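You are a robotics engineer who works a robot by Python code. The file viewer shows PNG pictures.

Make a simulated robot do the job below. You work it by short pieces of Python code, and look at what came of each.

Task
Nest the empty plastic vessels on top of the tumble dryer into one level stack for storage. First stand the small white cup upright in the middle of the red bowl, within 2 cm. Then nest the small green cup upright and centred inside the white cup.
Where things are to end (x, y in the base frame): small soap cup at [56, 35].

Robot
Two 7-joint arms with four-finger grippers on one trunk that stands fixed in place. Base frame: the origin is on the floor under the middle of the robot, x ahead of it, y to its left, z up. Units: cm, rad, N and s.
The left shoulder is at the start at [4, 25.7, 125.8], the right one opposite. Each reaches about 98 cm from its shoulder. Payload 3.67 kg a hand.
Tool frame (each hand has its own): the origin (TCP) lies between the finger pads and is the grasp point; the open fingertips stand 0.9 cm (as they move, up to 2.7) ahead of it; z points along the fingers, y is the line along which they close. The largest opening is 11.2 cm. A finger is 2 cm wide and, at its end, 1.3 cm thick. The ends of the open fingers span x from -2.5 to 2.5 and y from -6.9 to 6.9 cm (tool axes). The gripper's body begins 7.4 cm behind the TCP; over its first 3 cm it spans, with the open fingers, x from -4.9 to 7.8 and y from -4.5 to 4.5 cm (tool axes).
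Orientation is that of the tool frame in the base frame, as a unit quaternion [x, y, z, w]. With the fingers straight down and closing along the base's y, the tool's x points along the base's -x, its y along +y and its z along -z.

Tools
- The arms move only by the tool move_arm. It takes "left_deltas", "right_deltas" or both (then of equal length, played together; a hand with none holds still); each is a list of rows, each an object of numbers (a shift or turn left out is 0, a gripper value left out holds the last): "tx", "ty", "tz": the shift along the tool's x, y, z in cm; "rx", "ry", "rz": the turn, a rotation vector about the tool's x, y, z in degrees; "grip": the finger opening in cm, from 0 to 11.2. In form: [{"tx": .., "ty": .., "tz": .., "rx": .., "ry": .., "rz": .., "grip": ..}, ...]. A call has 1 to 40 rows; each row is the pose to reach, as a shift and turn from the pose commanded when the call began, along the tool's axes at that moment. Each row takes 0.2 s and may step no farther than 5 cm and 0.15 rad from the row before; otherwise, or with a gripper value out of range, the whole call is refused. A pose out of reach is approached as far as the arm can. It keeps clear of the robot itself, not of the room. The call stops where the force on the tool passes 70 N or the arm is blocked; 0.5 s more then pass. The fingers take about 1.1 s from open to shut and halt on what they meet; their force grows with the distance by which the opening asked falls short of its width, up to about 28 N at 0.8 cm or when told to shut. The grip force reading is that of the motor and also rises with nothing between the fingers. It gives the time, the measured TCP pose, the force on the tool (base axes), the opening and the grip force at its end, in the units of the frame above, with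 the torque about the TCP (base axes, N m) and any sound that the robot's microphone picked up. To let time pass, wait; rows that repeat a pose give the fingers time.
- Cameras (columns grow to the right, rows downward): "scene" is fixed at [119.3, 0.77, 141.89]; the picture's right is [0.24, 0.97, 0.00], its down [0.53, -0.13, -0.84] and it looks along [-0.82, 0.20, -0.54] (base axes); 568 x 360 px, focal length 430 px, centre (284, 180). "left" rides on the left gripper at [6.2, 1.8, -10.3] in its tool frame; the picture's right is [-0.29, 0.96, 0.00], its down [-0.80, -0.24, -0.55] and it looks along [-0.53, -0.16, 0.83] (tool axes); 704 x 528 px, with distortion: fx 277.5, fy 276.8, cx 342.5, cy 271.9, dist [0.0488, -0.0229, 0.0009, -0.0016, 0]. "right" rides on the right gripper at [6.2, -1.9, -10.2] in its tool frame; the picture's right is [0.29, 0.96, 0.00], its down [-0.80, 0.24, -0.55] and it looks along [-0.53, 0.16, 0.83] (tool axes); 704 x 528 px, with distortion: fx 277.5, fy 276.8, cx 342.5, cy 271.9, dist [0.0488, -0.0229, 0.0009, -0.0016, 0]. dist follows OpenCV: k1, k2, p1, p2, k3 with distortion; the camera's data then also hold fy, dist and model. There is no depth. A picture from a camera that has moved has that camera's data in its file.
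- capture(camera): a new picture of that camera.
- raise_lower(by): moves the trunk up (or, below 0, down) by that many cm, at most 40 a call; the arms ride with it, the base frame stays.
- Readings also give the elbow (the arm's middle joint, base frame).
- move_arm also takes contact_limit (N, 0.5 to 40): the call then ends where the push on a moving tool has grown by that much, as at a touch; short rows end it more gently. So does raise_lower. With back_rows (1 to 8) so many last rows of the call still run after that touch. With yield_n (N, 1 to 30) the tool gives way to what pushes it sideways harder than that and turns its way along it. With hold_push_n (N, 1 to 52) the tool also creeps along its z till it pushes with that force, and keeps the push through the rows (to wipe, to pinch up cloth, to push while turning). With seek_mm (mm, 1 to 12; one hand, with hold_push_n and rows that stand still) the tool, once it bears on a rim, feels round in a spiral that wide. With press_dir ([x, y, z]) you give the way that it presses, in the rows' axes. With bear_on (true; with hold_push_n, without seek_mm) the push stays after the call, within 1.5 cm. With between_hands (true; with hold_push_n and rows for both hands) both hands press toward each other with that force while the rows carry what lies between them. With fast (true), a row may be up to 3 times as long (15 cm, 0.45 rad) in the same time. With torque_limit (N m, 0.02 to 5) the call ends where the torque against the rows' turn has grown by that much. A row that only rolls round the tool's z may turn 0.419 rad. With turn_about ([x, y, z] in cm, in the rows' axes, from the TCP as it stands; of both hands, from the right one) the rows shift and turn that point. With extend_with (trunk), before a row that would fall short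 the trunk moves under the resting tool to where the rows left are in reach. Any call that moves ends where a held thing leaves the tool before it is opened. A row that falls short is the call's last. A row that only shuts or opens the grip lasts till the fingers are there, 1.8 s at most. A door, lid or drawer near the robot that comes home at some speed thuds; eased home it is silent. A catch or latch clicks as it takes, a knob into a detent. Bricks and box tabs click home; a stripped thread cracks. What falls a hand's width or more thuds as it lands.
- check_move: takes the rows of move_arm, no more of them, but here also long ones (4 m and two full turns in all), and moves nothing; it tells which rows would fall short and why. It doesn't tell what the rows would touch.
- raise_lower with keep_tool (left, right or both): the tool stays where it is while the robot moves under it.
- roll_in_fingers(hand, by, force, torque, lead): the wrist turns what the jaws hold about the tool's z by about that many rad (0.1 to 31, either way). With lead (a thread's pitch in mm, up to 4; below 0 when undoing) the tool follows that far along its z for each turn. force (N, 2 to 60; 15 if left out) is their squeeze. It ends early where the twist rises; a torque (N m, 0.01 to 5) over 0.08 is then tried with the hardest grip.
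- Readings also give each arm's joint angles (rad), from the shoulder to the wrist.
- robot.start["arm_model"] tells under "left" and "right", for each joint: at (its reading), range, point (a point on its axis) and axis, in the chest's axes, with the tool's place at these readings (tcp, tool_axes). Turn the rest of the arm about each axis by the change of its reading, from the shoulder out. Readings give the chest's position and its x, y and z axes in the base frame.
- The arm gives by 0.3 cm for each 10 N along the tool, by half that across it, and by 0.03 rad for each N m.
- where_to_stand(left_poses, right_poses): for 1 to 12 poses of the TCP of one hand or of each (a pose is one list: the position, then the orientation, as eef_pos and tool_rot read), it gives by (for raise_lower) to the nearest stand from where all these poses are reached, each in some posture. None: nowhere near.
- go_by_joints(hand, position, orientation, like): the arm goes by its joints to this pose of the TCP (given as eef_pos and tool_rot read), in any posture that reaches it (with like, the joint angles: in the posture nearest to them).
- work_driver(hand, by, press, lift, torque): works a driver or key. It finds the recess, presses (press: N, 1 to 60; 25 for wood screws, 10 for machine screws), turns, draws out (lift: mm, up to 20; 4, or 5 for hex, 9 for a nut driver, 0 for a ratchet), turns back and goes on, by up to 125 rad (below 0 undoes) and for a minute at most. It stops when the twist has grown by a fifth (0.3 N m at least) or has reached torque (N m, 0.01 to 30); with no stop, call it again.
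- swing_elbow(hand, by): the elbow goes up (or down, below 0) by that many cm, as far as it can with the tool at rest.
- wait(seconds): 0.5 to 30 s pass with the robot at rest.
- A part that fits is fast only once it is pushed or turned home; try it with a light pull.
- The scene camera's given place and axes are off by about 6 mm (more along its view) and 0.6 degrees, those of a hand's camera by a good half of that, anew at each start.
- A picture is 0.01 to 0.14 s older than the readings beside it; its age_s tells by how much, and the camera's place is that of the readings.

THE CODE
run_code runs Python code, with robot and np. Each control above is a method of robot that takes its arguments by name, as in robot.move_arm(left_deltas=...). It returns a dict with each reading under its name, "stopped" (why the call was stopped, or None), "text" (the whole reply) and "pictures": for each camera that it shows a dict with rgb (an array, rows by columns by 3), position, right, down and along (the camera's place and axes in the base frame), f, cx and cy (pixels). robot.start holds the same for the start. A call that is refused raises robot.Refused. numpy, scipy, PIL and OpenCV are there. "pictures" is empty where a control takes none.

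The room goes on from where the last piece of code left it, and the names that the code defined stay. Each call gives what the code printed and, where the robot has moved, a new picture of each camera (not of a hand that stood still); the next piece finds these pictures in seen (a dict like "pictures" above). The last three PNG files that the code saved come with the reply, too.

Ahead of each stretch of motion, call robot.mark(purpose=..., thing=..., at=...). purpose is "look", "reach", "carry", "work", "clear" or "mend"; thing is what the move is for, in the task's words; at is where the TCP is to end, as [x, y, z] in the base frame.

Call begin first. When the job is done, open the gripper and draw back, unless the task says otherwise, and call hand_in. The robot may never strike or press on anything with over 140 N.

Request:
begin()

```text
The code runs in /workdir/runs/start0.
clock: 0.0
left_eef_pos: [43.74, 42.41, 117.79]
left_tool_rot: [0.0, 1.0, -0.001, -0.001]
left_wrist_force: [0.0, -0.2, 0.1]
left_torque: [0.0, 0.01, -0.03]
left_opening: 11.2
left_grip_force: 0.1
left_joint angles: [0.0, 1.852, 0.234, 2.04, 1.925, -1.642, 0.517]
left_elbow: [7.16, 59.1, 136.17]
right_eef_pos: [42.61, -5.86, 113.54]
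right_tool_rot: [0.0, 1.0, -0.001, 0.0]
right_wrist_force: [-0.1, 0.2, -0.3]
right_torque: [0.02, 0.0, -0.01]
right_opening: 11.17
right_grip_force: 0.1
right_joint angles: [1.644, 0.656, -1.388, 2.073, -1.41, 1.742, -1.705]
right_elbow: [33.88, -44.38, 128.85]
trunk travel left (down, up): [-37.9, 13.5]
chest position: [0.49, 0.14, 125.62]
chest axes: [[1.0, 0.0004, -0.0038], [-0.0004, 1.0, -0.0013], [0.0038, 0.0013, 1.0]]
at 0 s; pictures: scene, right, left
```

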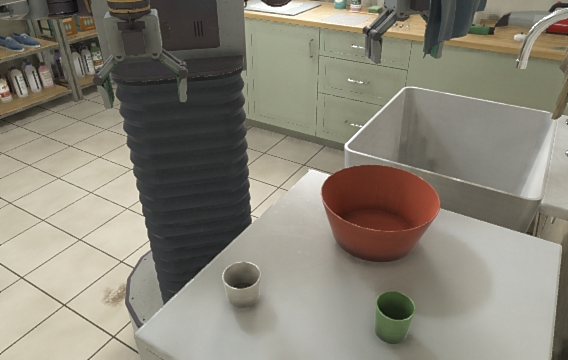

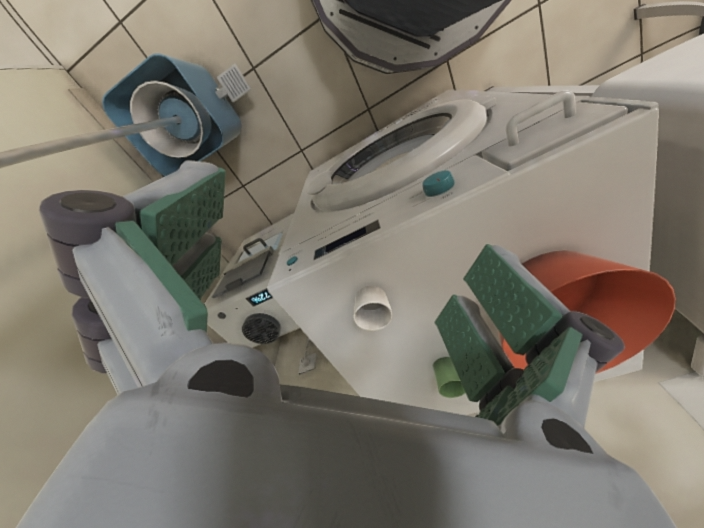

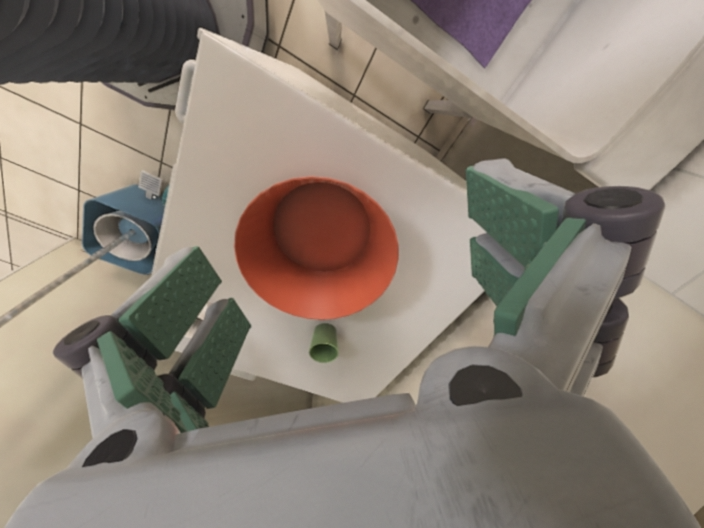

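```python
import numpy as np, cv2
from PIL import Image
S=robot.start
print(S.keys())
P=S['pictures']
for k,v in P.items():
    print(k,{a:(b if a!='rgb' else b.shape) for a,b in v.items()})
def crop(p,box,s,name):
    im=Image.fromarray(p['rgb']).crop(box)
    im=im.resize((im.width*s,im.height*s),Image.BICUBIC); im.save(name)
crop(P['scene'],(200,140,460,360),5,'a.png')
crop(P['left'],(210,150,430,380),5,'b.png')
crop(P['right'],(330,230,700,430),4,'c.png')
print(S['arm_model'])
```

```text
dict_keys(['stopped', 'text', 'clock', 'left_eef_pos', 'left_tool_rot', 'left_wrist_force', 'left_torque', 'left_opening', 'left_grip_force', 'left_joint angles', 'left_elbow', 'right_eef_pos', 'right_tool_rot', 'right_wrist_force', 'right_torque', 'right_opening', 'right_grip_force', 'right_joint angles', 'right_elbow', 'trunk travel left (down, up)', 'chest position', 'chest axes', 'pictures', 'arm_model'])
scene {'position': array([119.3 ,   0.77, 141.89]), 'right': array([0.2406, 0.9706, 0.    ]), 'down': array([ 0.5251, -0.1301, -0.841 ]), 'along': array([-0.8163,  0.2023, -0.541 ]), 'f': 429.6, 'cx': 284.0, 'cy': 180.0, 'age_s': 0.068, 'rgb': (360, 568, 3)}
right {'position': array([ 36.54,  -7.55, 123.83]), 'right': array([-2.883e-01,  9.575e-01, -6.000e-04]), 'down': array([0.7979, 0.2405, 0.5528]), 'along': array([ 0.5295,  0.1589, -0.8334]), 'f': 277.5, 'cx': 342.5, 'cy': 271.9, 'fy': 276.8, 'dist': array([ 0.0488, -0.0229,  0.0009, -0.0016,  0.    ]), 'model': 'radial', 'age_s': 0.069, 'rgb': (528, 704, 3)}
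left {'position': array([ 37.65,  44.24, 128.06]), 'right': array([ 0.2872,  0.9579, -0.0022]), 'down': array([ 0.7981, -0.2381,  0.5535]), 'along': array([ 0.5297, -0.1607, -0.8328]), 'f': 277.5, 'cx': 342.5, 'cy': 271.9, 'fy': 276.8, 'dist': array([ 0.0488, -0.0229,  0.0009, -0.0016,  0.    ]), 'model': 'radial', 'age_s': 0.079, 'rgb': (528, 704, 3)}
{'left': {'at': [-0.00035, 1.85145, 0.23405, 2.04029, 1.9251, -1.64166, 0.51592], 'range': [[-1.15192, 2.96706], [-0.40143, 2.56563], [-2.56563, 2.56563], [0.03491, 2.51327], [-2.86234, 2.86234], [-2.00713, 2.00713], [-3.00197, 3.00197]], 'point': [[3.53, 17.94, 0.13], [3.53, 25.48, 0.14], [3.52, 35.61, 3.07], [6.64, 59.03, 10.65], [19.14, 55.42, 12.75], [42.7, 42.05, 14.81], [42.74, 42.06, 9.31]], 'axis': [[0.0, -1.0, -0.0013], [1.0, 0.0, 0.0035], [0.001, -0.9605, -0.2783], [0.2351, 0.2707, -0.9335], [-0.8673, 0.4921, -0.0757], [-0.4932, -0.8699, -0.0049], [-0.0067, -0.0018, 1.0]], 'slides': [False, False, False, False, False, False, False], 'tcp': [42.85, 42.09, -7.34], 'tool_axes': [[-1.0, -0.0001, -0.0067], [-0.0002, 1.0, 0.0018], [0.0067, 0.0018, -1.0]]}, 'right': {'at': [1.6448, 0.65659, -1.38666, 2.07345, -1.40988, 1.74149, -1.70519], 'range': [[-1.15192, 2.96706], [-0.40143, 2.56563], [-2.56563, 2.56563], [0.03491, 2.51327], [-2.86234, 2.86234], [-2.00713, 2.00713], [-3.00197, 3.00197]], 'point': [[3.53, -18.28, 0.08], [3.53, -25.82, 0.07], [11.85, -32.26, 0.71], [33.17, -44.76, 2.95], [38.0, -32.8, 5.68], [41.57, -6.28, 10.37], [41.61, -6.27, 4.87]], 'axis': [[0.0, -1.0, -0.0013], [0.0777, 0.0013, -0.997], [0.7897, -0.6105, 0.0607], [-0.1877, -0.1463, 0.9713], [0.1315, 0.9762, 0.1724], [-0.9909, 0.1346, -0.0063], [0.0066, 0.0017, -1.0]], 'slides': [False, False, False, False, False, False, False], 'tcp': [41.72, -6.24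, -11.78], 'tool_axes': [[-1.0, 0.0005, -0.0066], [0.0005, 1.0, 0.0017], [0.0066, 0.0017, -1.0]]}}
at 0 s; pictures: a.png, b.png, c.png
```

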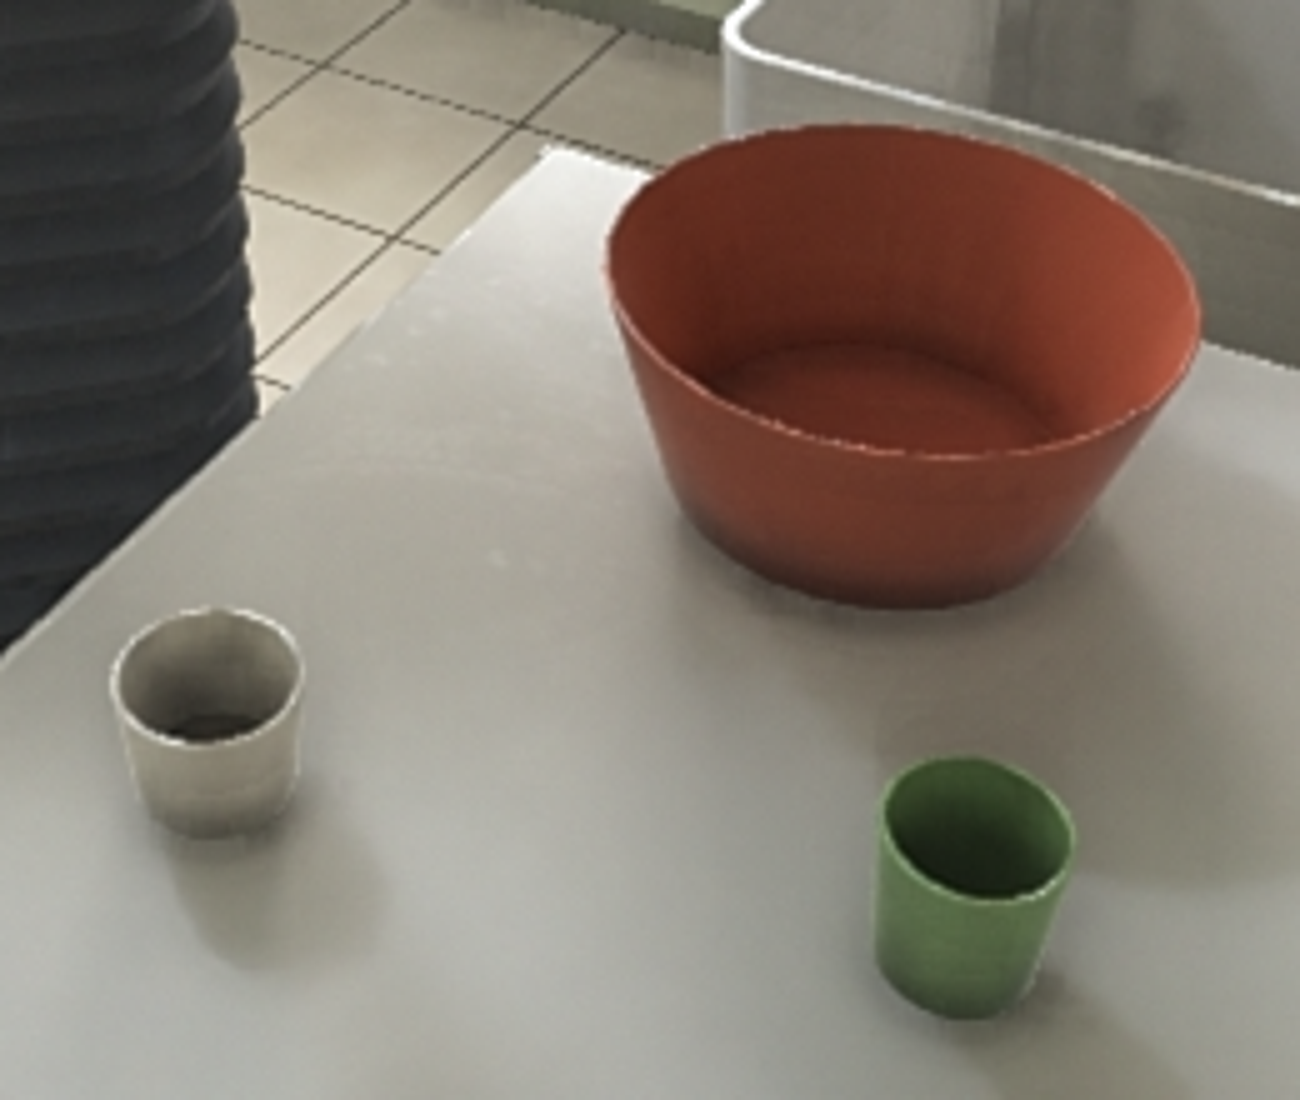

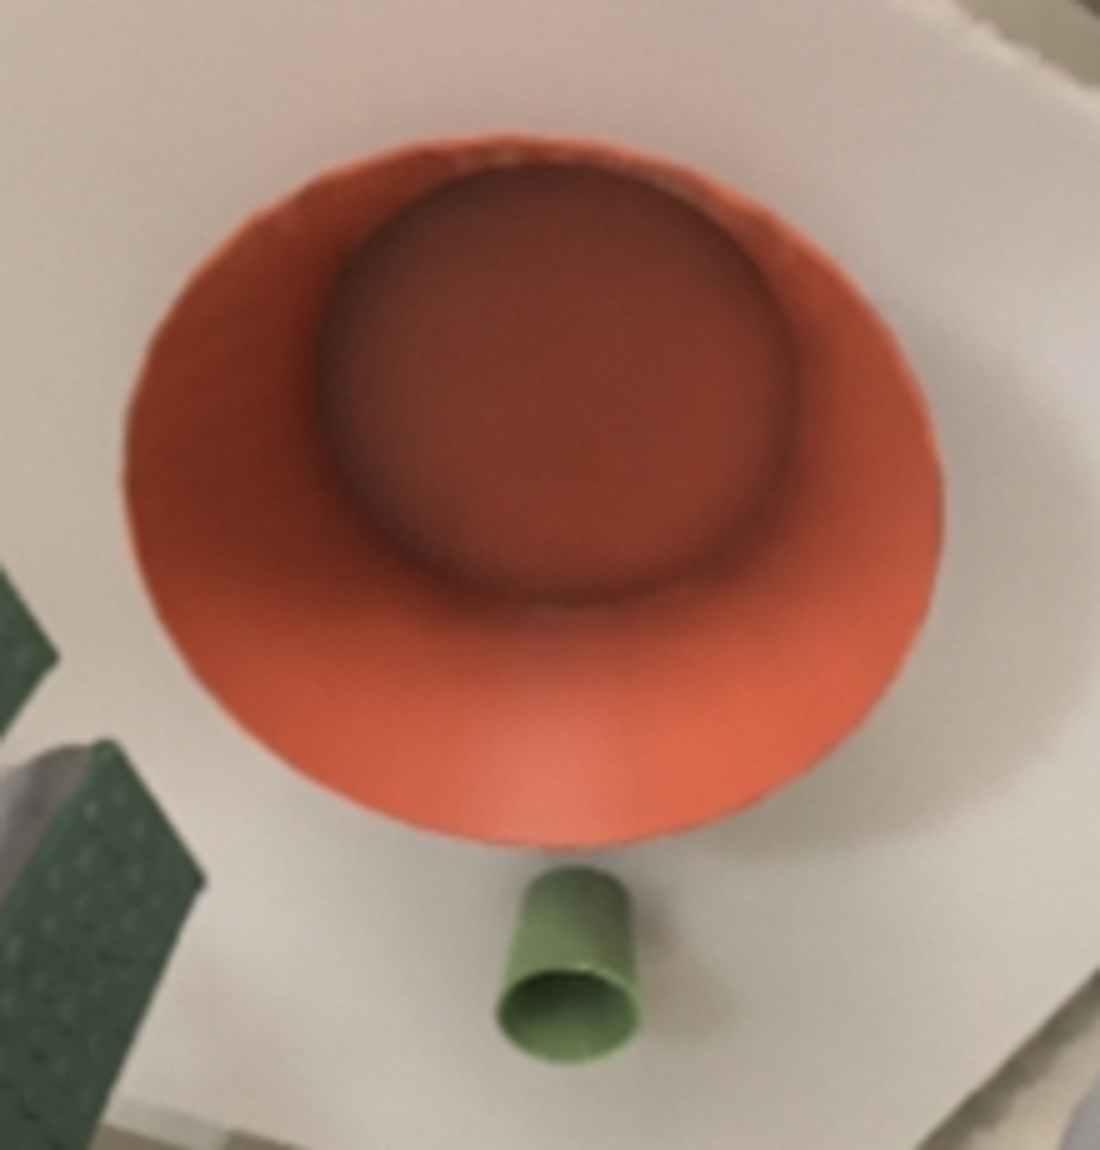

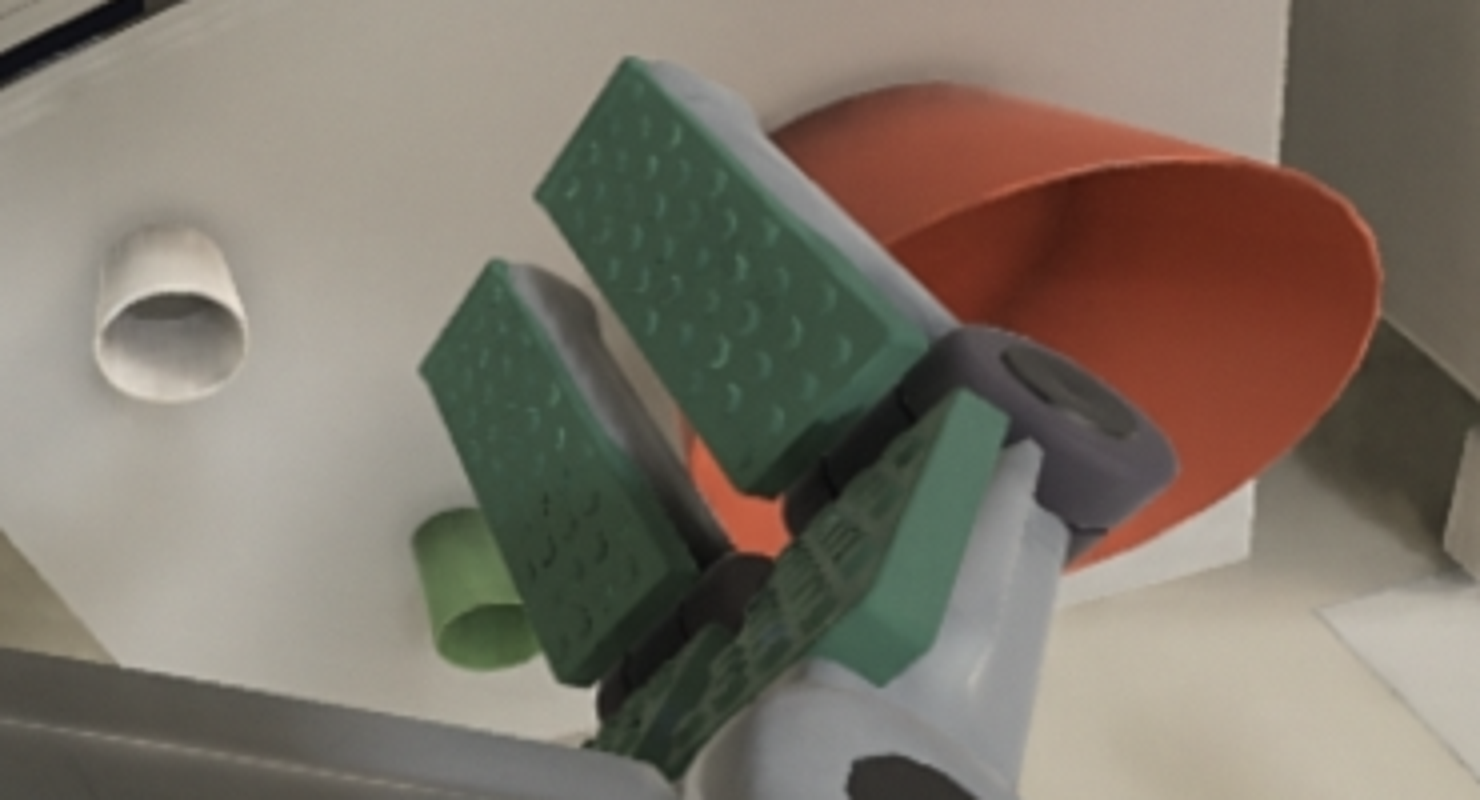

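```python
from scipy.optimize import least_squares
from scipy.spatial.transform import Rotation as Rot
from PIL import ImageDraw
def proj(p,X):
    X=np.atleast_2d(X).astype(float)-p['position']
    x=X@p['right']; y=X@p['down']; z=X@p['along']
    a=x/z;b=y/z
    if 'dist' in p:
        k1,k2,p1,p2,k3=p['dist']; r2=a*a+b*b
        r2=np.minimum(r2,3.5)
        q=1+k1*r2+k2*r2**2+k3*r2**3
        a,b=a*q+2*p1*a*b+p2*(r2+2*a*a), b*q+p1*(r2+2*b*b)+2*p2*a*b
    return np.c_[p['cx']+p['f']*a,p['cy']+p.get('fy',p['f'])*b]
def ray(p,uv):
    uv=np.atleast_2d(uv).astype(float)
    if 'dist' in p:
        K=np.array([[p['f'],0,p['cx']],[0,p['fy'],p['cy']],[0,0,1]])
        n=cv2.undistortPointsIter(uv.reshape(-1,1,2),K,p['dist'],None,None,(3,100,1e-9)).reshape(-1,2)
    else:
        n=(uv-[p['cx'],p['cy']])/p['f']
    d=n[:,:1]*p['right']+n[:,1:]*p['down']+p['along']
    return d/np.linalg.norm(d,axis=1)[:,None]
def onz(p,uv,z):
    d=ray(p,uv); t=(z-p['position'][2])/d[:,2]
    return p['position']+d*t[:,None]
def tri(obs):
    A=np.zeros((3,3));b=np.zeros(3)
    for p,uv in obs:
        d=ray(p,uv)[0];M=np.eye(3)-np.outer(d,d);A+=M;b+=M@p['position']
    X=np.linalg.solve(A,b)
    return X,[np.round(proj(p,X)[0]-uv,1) for p,uv in obs]
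def fitc(obs,x0):
    def f(x):
        r=[]
        for p,uv in obs:
            X=onz(p,uv,x[2]); r+=list(np.linalg.norm(X[:,:2]-x[:2],axis=1)-x[3])
        return np.array(r)
    s=least_squares(f,x0); return np.round(s.x,2),np.round(np.sqrt(np.mean(s.fun**2)),3)
def cz(p,uv,z):
    X=onz(p,uv,z)[:,:2]
    s=least_squares(lambda x:np.linalg.norm(X-x[:2],axis=1)-x[2],[*X.mean(0),3]); return np.round(s.x,2),np.round(np.sqrt(np.mean(s.fun**2)),3)
def un(pts,box,s): return np.array(pts,float)/s+np.array(box[:2])
A=lambda pts:un(pts,(200,140),5); B=lambda pts:un(pts,(210,150),5); C=lambda pts:un(pts,(330,230),4)
bowl_s=A([(607,262),(640,190),(730,140),(860,124),(1000,145),(1100,188),(1170,250),(1199,320),(1160,400),(1060,447),(940,457),(800,435),(700,390),(630,325)])
bowl_l=B([(125,470),(160,330),(250,220),(380,152),(520,132),(680,165),(820,260),(910,390),(943,510),(905,650),(790,775),(570,847),(400,822),(250,730),(160,610)])
bowl_r=C([(900,240),(1000,195),(1100,168),(1200,158),(1290,170),(1355,215),(1380,280),(1355,360),(1280,450),(1160,530),(1080,568)])
white_s=A([(114,685),(135,640),(175,615),(220,609),(270,622),(302,665),(285,710),(245,735),(195,744),(140,728)])
white_r=C([(97,340),(115,305),(170,289),(220,300),(246,335),(225,380),(170,402),(120,388)])
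green_s=A([(882,810),(905,772),(960,757),(1020,772),(1060,805),(1073,840),(1055,882),(1000,899),(940,886),(895,850)])
green_l=B([(498,1012),(520,980),(568,968),(615,980),(638,1012),(618,1047),(570,1061),(520,1047)])
print('bowl',fitc([(P['scene'],bowl_s),(P['left'],bowl_l),(P['right'],bowl_r)],[56,35,95,11]))
print('bowl sl',fitc([(P['scene'],bowl_s),(P['left'],bowl_l)],[56,35,95,11]))
print('bowl lr',fitc([(P['right'],bowl_r),(P['left'],bowl_l)],[56,35,95,11]))
print('white',fitc([(P['scene'],white_s),(P['right'],white_r)],[56,5,90,3]))
print('green',fitc([(P['scene'],green_s),(P['left'],green_l)],[76,30,90,3]))
print('corner',tri([(P['scene'],A([(548,147)])[0]),(P['left'],np.array([199,29.])),(P['right'],np.array([658,106.]))]))
```

```text
bowl (array([56.23, 35.21, 93.93, 11.46]), np.float64(0.345))
bowl sl (array([56.42, 35.18, 94.04, 11.41]), np.float64(0.303))
bowl lr (array([55.97, 34.89, 94.18, 11.39]), np.float64(0.247))
white (array([66.21,  6.58, 88.63,  3.19]), np.float64(0.087))
green (array([79.68, 27.91, 90.24,  2.82]), np.float64(0.201))
corner (array([27.6339112 , 29.89936694, 83.83157193]), [array([-1.8, -1.3]), array([ 4.1, -0.8]), array([-2.8,  2. ])])
at 0 s; pictures: none, as the robot has not moved
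```

```python
def crop2(items,name):
    ims=[]
    for p,box,s in items:
        im=Image.fromarray(p['rgb']).crop(box); ims.append(im.resize((im.width*s,im.height*s),Image.BICUBIC))
    W=sum(i.width for i in ims);H=max(i.height for i in ims)
    o=Image.new('RGB',(W,H));x=0
    for i in ims:o.paste(i,(x,0));x+=i.width
    o.save(name)
crop2([(P['scene'],(215,255,270,315),14),(P['scene'],(368,286,423,346),14)],'a.png')
crop2([(P['right'],(345,280,400,335),14),(P['left'],(297,315,352,370),14)],'b.png')
crop(P['scene'],(0,0,568,360),3,'c.png')
```

```text
at 0 s; pictures: a.png, b.png, c.png
```

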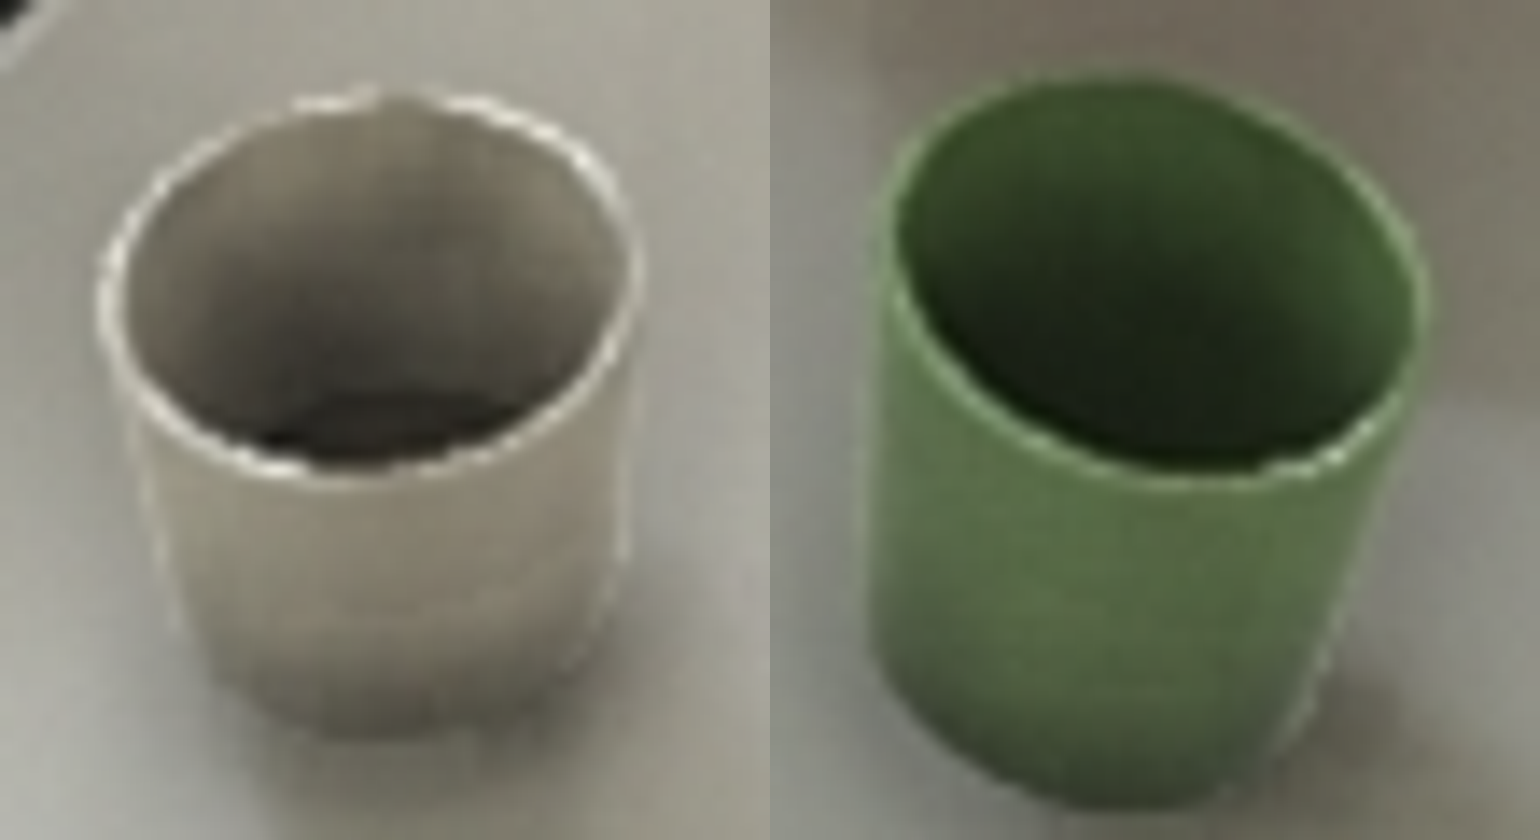

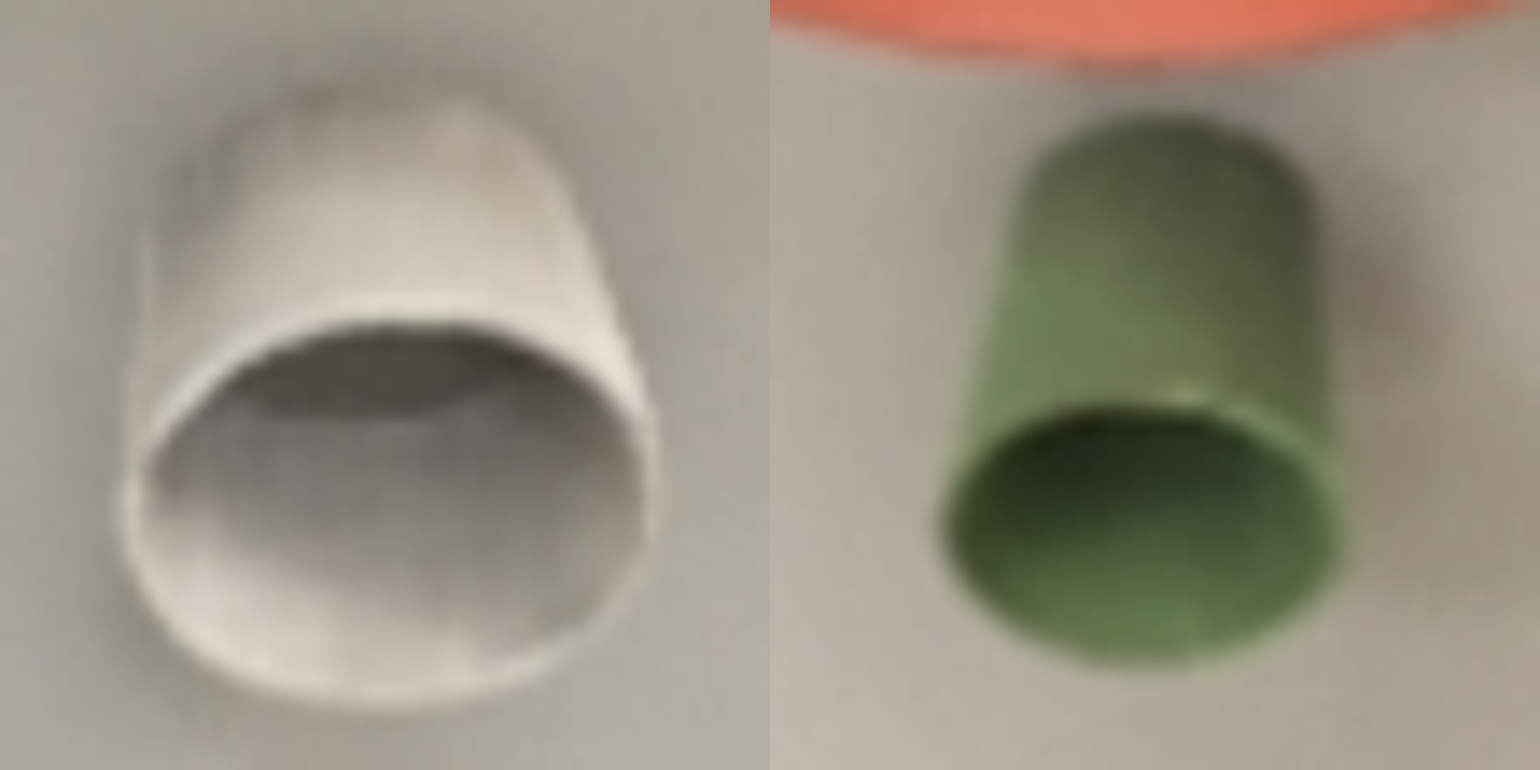

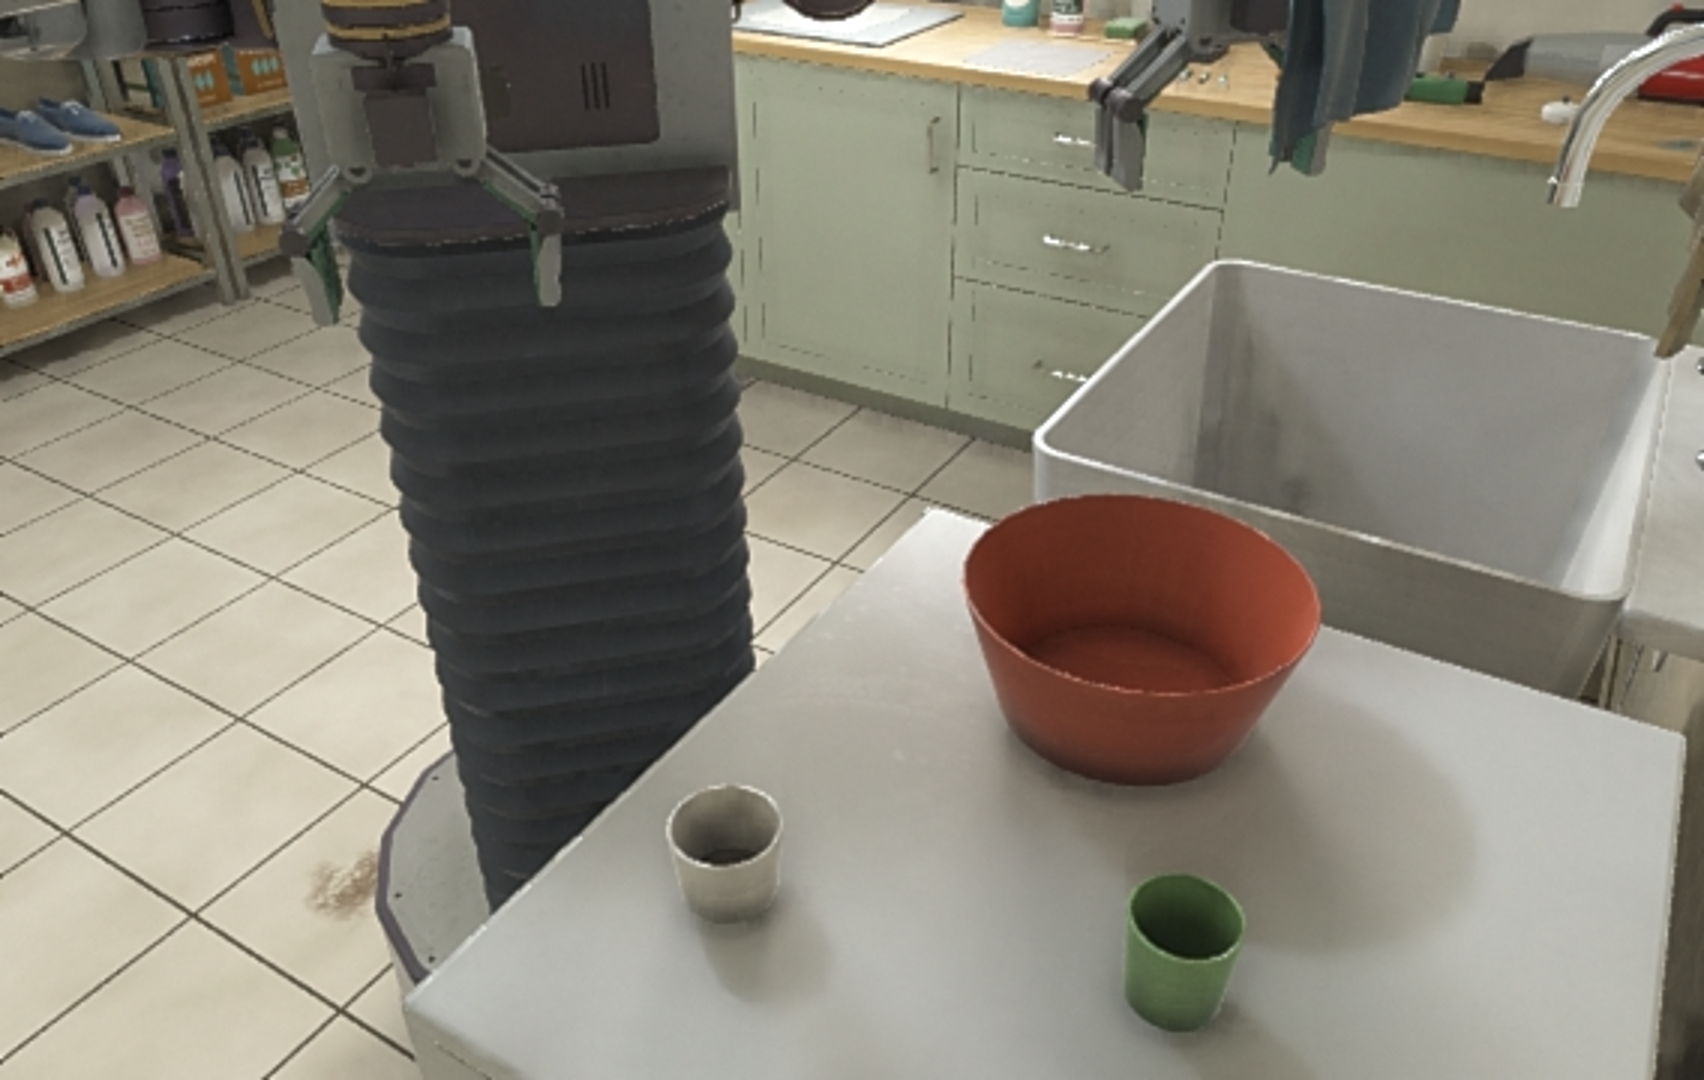

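```python
crop(P['scene'],(340,0,568,140),7,'a.png')
ps=P['scene']
for n,uv in dict(blue_lo=(425,57),blue_r=(472,35),blue_top=(484,2),blue_tl=(429,0),brown=(553,119),tap=(521,68)).items():
    d=ray(ps,uv)[0]
    print(n,[np.round(ps['position']+d*t).tolist() for t in (20,30,40,50,60,70,80,90,110)])
for uv in [(309.5,169.5),(135,333),(561,245),(552,359)]:
    print(uv,np.round(onz(ps,uv,83),1))
for uv in [(199,29),(356,401),(488,290)]:
    print('l',uv,np.round(onz(P['left'],uv,83),1))
for uv in [(658,106),(642,369),(268,290),(360,396)]:
    print('r',uv,np.round(onz(P['right'],uv,83),1))
crop(P['left'],(0,0,704,528),2,'b.png');crop(P['right'],(0,0,704,528),2,'c.png')
```

```text
blue_lo [[103.0, 11.0, 136.0], [95.0, 16.0, 134.0], [87.0, 21.0, 131.0], [79.0, 26.0, 128.0], [70.0, 31.0, 125.0], [62.0, 37.0, 123.0], [54.0, 42.0, 120.0], [46.0, 47.0, 117.0], [30.0, 57.0, 112.0]]
blue_r [[104.0, 13.0, 137.0], [96.0, 18.0, 135.0], [88.0, 24.0, 133.0], [80.0, 30.0, 131.0], [73.0, 36.0, 128.0], [65.0, 42.0, 126.0], [57.0, 48.0, 124.0], [49.0, 54.0, 122.0], [34.0, 65.0, 117.0]]
blue_top [[104.0, 13.0, 139.0], [96.0, 19.0, 137.0], [88.0, 25.0, 135.0], [80.0, 31.0, 134.0], [72.0, 37.0, 132.0], [65.0, 43.0, 130.0], [57.0, 49.0, 129.0], [49.0, 55.0, 127.0], [33.0, 67.0, 124.0]]
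blue_tl [[102.0, 11.0, 139.0], [94.0, 16.0, 137.0], [86.0, 21.0, 135.0], [77.0, 27.0, 134.0], [69.0, 32.0, 132.0], [60.0, 37.0, 130.0], [52.0, 42.0, 129.0], [44.0, 47.0, 127.0], [27.0, 57.0, 124.0]]
brown [[107.0, 15.0, 135.0], [101.0, 22.0, 131.0], [94.0, 29.0, 128.0], [88.0, 36.0, 124.0], [82.0, 43.0, 121.0], [76.0, 50.0, 117.0], [69.0, 57.0, 114.0], [63.0, 64.0, 110.0], [51.0, 77.0, 103.0]]
tap [[105.0, 14.0, 136.0], [98.0, 21.0, 134.0], [91.0, 27.0, 131.0], [84.0, 34.0, 128.0], [77.0, 40.0, 125.0], [70.0, 47.0, 123.0], [63.0, 53.0, 120.0], [56.0, 60.0, 117.0], [42.0, 73.0, 112.0]]
(309.5, 169.5) [[27.1 30.5 83. ]]
(135, 333) [[ 69.4 -11.9  83. ]]
(561, 245) [[68. 72. 83.]]
(552, 359) [[89.7 50.6 83. ]]
l (199, 29) [[27.4 29.1 83. ]]
l (356, 401) [[108.8  26.8  83. ]]
l (488, 290) [[78.9 62.4 83. ]]
r (658, 106) [[27.2 30.8 83. ]]
r (642, 369) [[68.  71.8 83. ]]
r (268, 290) [[ 70.3 -11.7  83. ]]
r (360, 396) [[96.6 15.1 83. ]]
at 0 s; pictures: a.png, b.png, c.png
```

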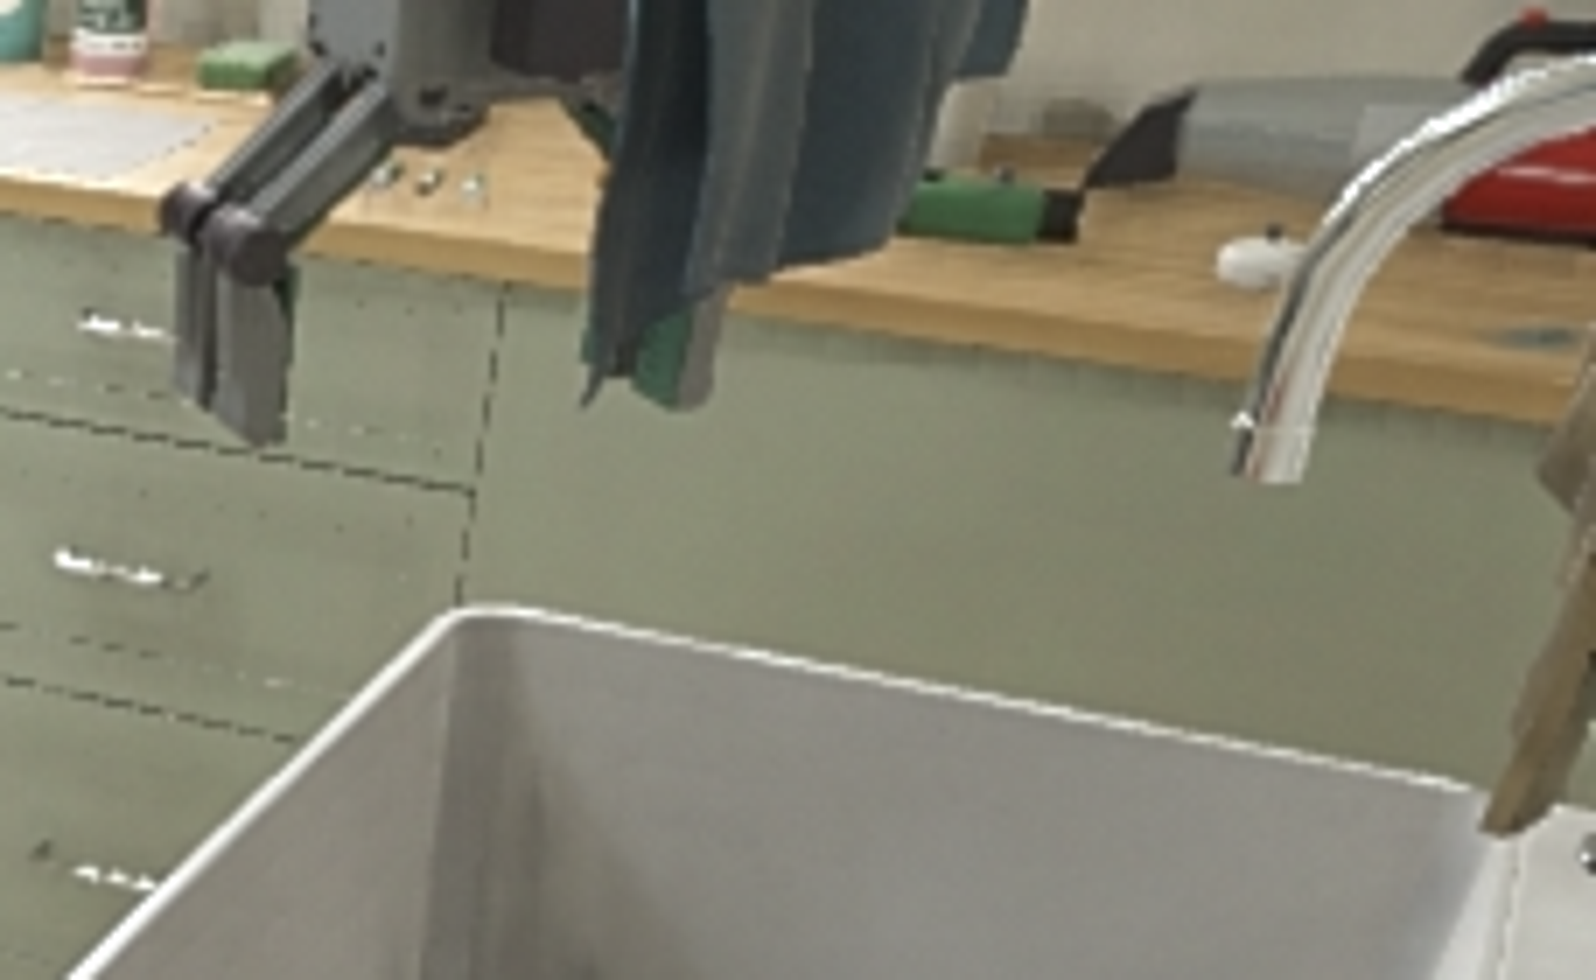

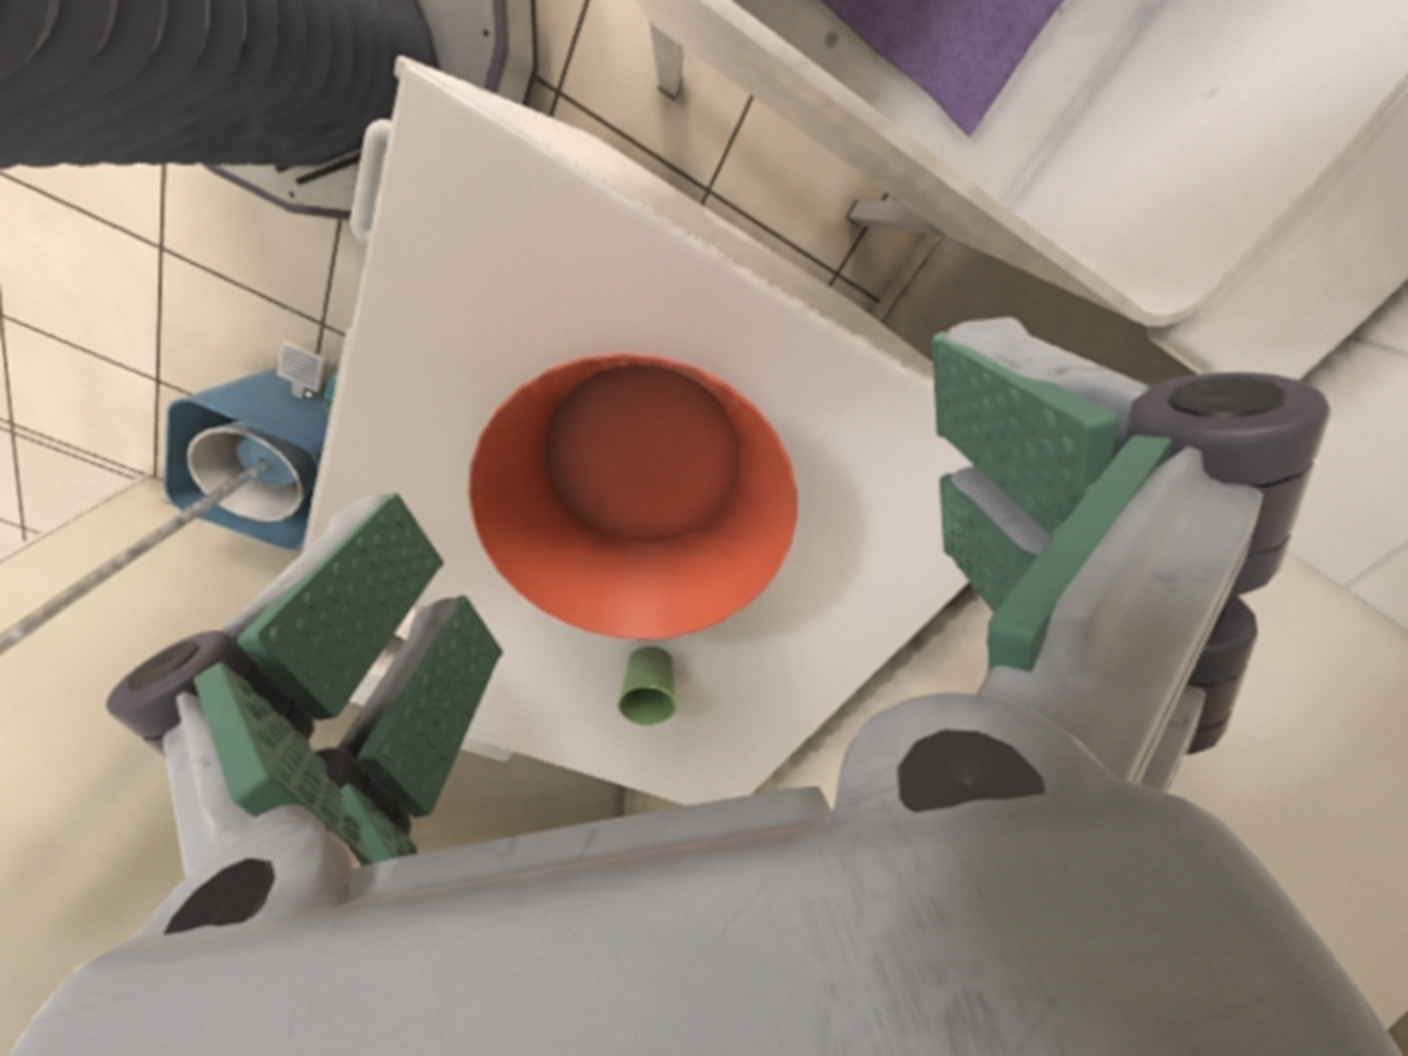

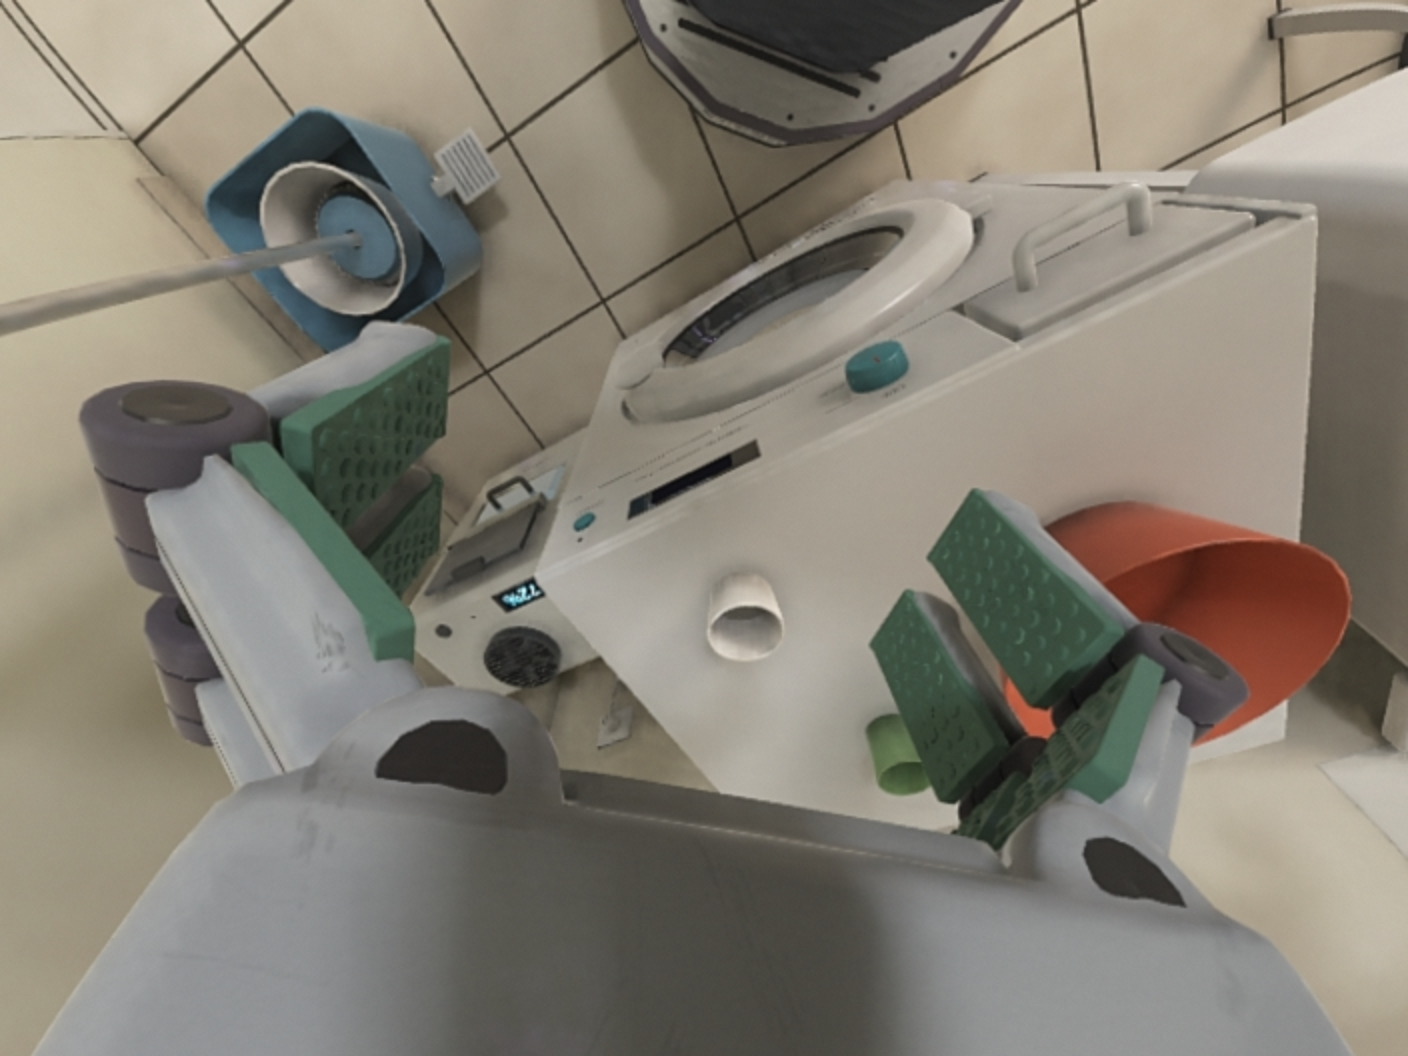

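```python
W_s=lambda pts:un(pts,(215,255),14); G_s=lambda pts:un(np.array(pts)-[770,0],(368,286),14)
W_r=lambda pts:un(pts,(345,280),14); G_l=lambda pts:un(np.array(pts)-[770,0],(297,315),14)
def cone(p,top,bot,z0,x0):
    def f(x):
        a=np.linalg.norm(onz(p,top,z0+x[2])[:,:2]-x[:2],axis=1)-x[3]
        b=np.linalg.norm(onz(p,bot,z0)[:,:2]-x[:2],axis=1)-x[4]
        return np.r_[a,b]
    s=least_squares(f,x0);return np.round(s.x,2),np.round(np.sqrt(np.mean(s.fun**2)),3)
print('white s',cone(ps,W_s([(97,300),(150,180),(260,108),(400,85),(520,105),(610,175),(645,265),(610,370),(500,458),(340,490),(200,455),(120,380)]),W_s([(215,680),(290,728),(380,742),(480,728),(560,685),(605,620)]),83,[66,6,6,3,2.5]))
print('white r',cone(P['right'],W_r([(120,510),(165,400),(270,320),(400,293),(530,315),(630,395),(660,490),(620,610),(510,690),(380,715),(240,690),(150,610)]),W_r([(175,175),(240,115),(350,82),(460,92),(540,150)]),83,[66,6,6,3,2.5]))
print('green s',cone(ps,G_s([(878,230),(920,130),(1020,72),(1130,62),(1270,105),(1380,190),(1432,300),(1400,410),(1320,475),(1190,493),(1040,452),(925,350)]),G_s([(880,675),(940,750),(1030,797),(1130,812),(1220,790),(1285,730)]),83,[80,28,7,3,2.5]))
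print('green l',cone(P['left'],G_l([(938,530),(980,445),(1070,398),(1180,388),(1280,420),(1352,520),(1320,605),(1240,655),(1140,672),(1030,645),(965,590)]),G_l([(1025,180),(1080,132),(1160,112),(1245,132),(1305,190)]),83,[80,28,7,3,2.5]))
print('bowl s',cone(ps,bowl_s,A([(690,520),(750,570),(830,600),(910,608),(990,595),(1050,560)]),83,[56,35,11,11,8]))
print('bowl l',cone(P['left'],bowl_l,B([(320,380),(380,225),(550,163),(720,225),(797,380),(740,530),(560,605),(390,540)]),83.3,[56,35,11,11,8]))

R0=Rot.from_quat([0,1,0,0])
def tilt(a): return Rot.from_rotvec([0,-np.radians(a),0])*R0
print(tilt(10).as_matrix().round(2))
cmd={'p':np.array(S['left_eef_pos'],float),'R':Rot.from_quat(S['left_tool_rot']),'g':11.2}
def rows_of(poses,c=None):
    c=c or cmd; out=[]
    for p,R,g in poses:
        t=c['R'].inv().apply(np.array(p)-c['p']); r=np.degrees((c['R'].inv()*R).as_rotvec())
        d=dict(tx=float(t[0]),ty=float(t[1]),tz=float(t[2]),rx=float(r[0]),ry=float(r[1]),rz=float(r[2]))
        if g is not None:d['grip']=float(g)
        out.append(d)
    return out
for a in (0,6,10):
    seq=[([66.2,6.6,98],R0,None),([66.2,6.6,88],R0,None),([64,14,101],R0,None),([56,35,101],R0,None),([56,35,88],R0,None),([56,35,100],R0,None),([70,27,100],tilt(a),None),([79.7-8*np.sin(np.radians(a)),27.9,97],tilt(a),None),([79.5,27.9,91.4],tilt(a),None),([69,24,104],tilt(a),None),([56,35,104],tilt(a),None),([56,35,91.5],tilt(a),None)]
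    print(a,robot.check_move(left_deltas=rows_of(seq))['text'])
```

```text
white s (array([65.74,  6.54,  5.13,  3.39,  2.84]), np.float64(0.04))
white r (array([66.6 ,  6.98,  5.12,  3.42,  2.85]), np.float64(0.064))
green s (array([79.01, 28.66,  6.18,  3.03,  2.5 ]), np.float64(0.029))
green l (array([80.59, 27.24,  6.28,  3.08,  2.39]), np.float64(0.049))
bowl s (array([55.41, 36.2 , 10.1 , 11.55,  8.54]), np.float64(0.045))
bowl l (array([56.77, 34.57,  9.76, 11.79,  8.42]), np.float64(0.1))
[[-0.98  0.    0.17]
 [ 0.    1.    0.  ]
 [-0.17  0.   -0.98]]
0 left hand would fall short: row 1, 2, 3, 7, 8, 9, 10 (row 1: joint 1, 2 at its end (1 is at the shoulder); short by 11.9 cm and 0.0 rad; another posture of the arm reaches the last pose; with extend_with the robot looks for a place from which the rows are in reach)
6 left hand would fall short: row 1, 2, 3, 8, 9, 10 (row 1: joint 1, 2 at its end (1 is at the shoulder); short by 11.9 cm and 0.0 rad; another posture of the arm reaches the last pose; with extend_with the robot looks for a place from which the rows are in reach)
10 left hand would fall short: row 1, 2, 3, 8, 9, 10 (row 1: joint 1, 2 at its end (1 is at the shoulder); short by 11.9 cm and 0.0 rad; another posture of the arm reaches the last pose; with extend_with the robot looks for a place from which the rows are in reach)
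at 0 s; pictures: scene
```

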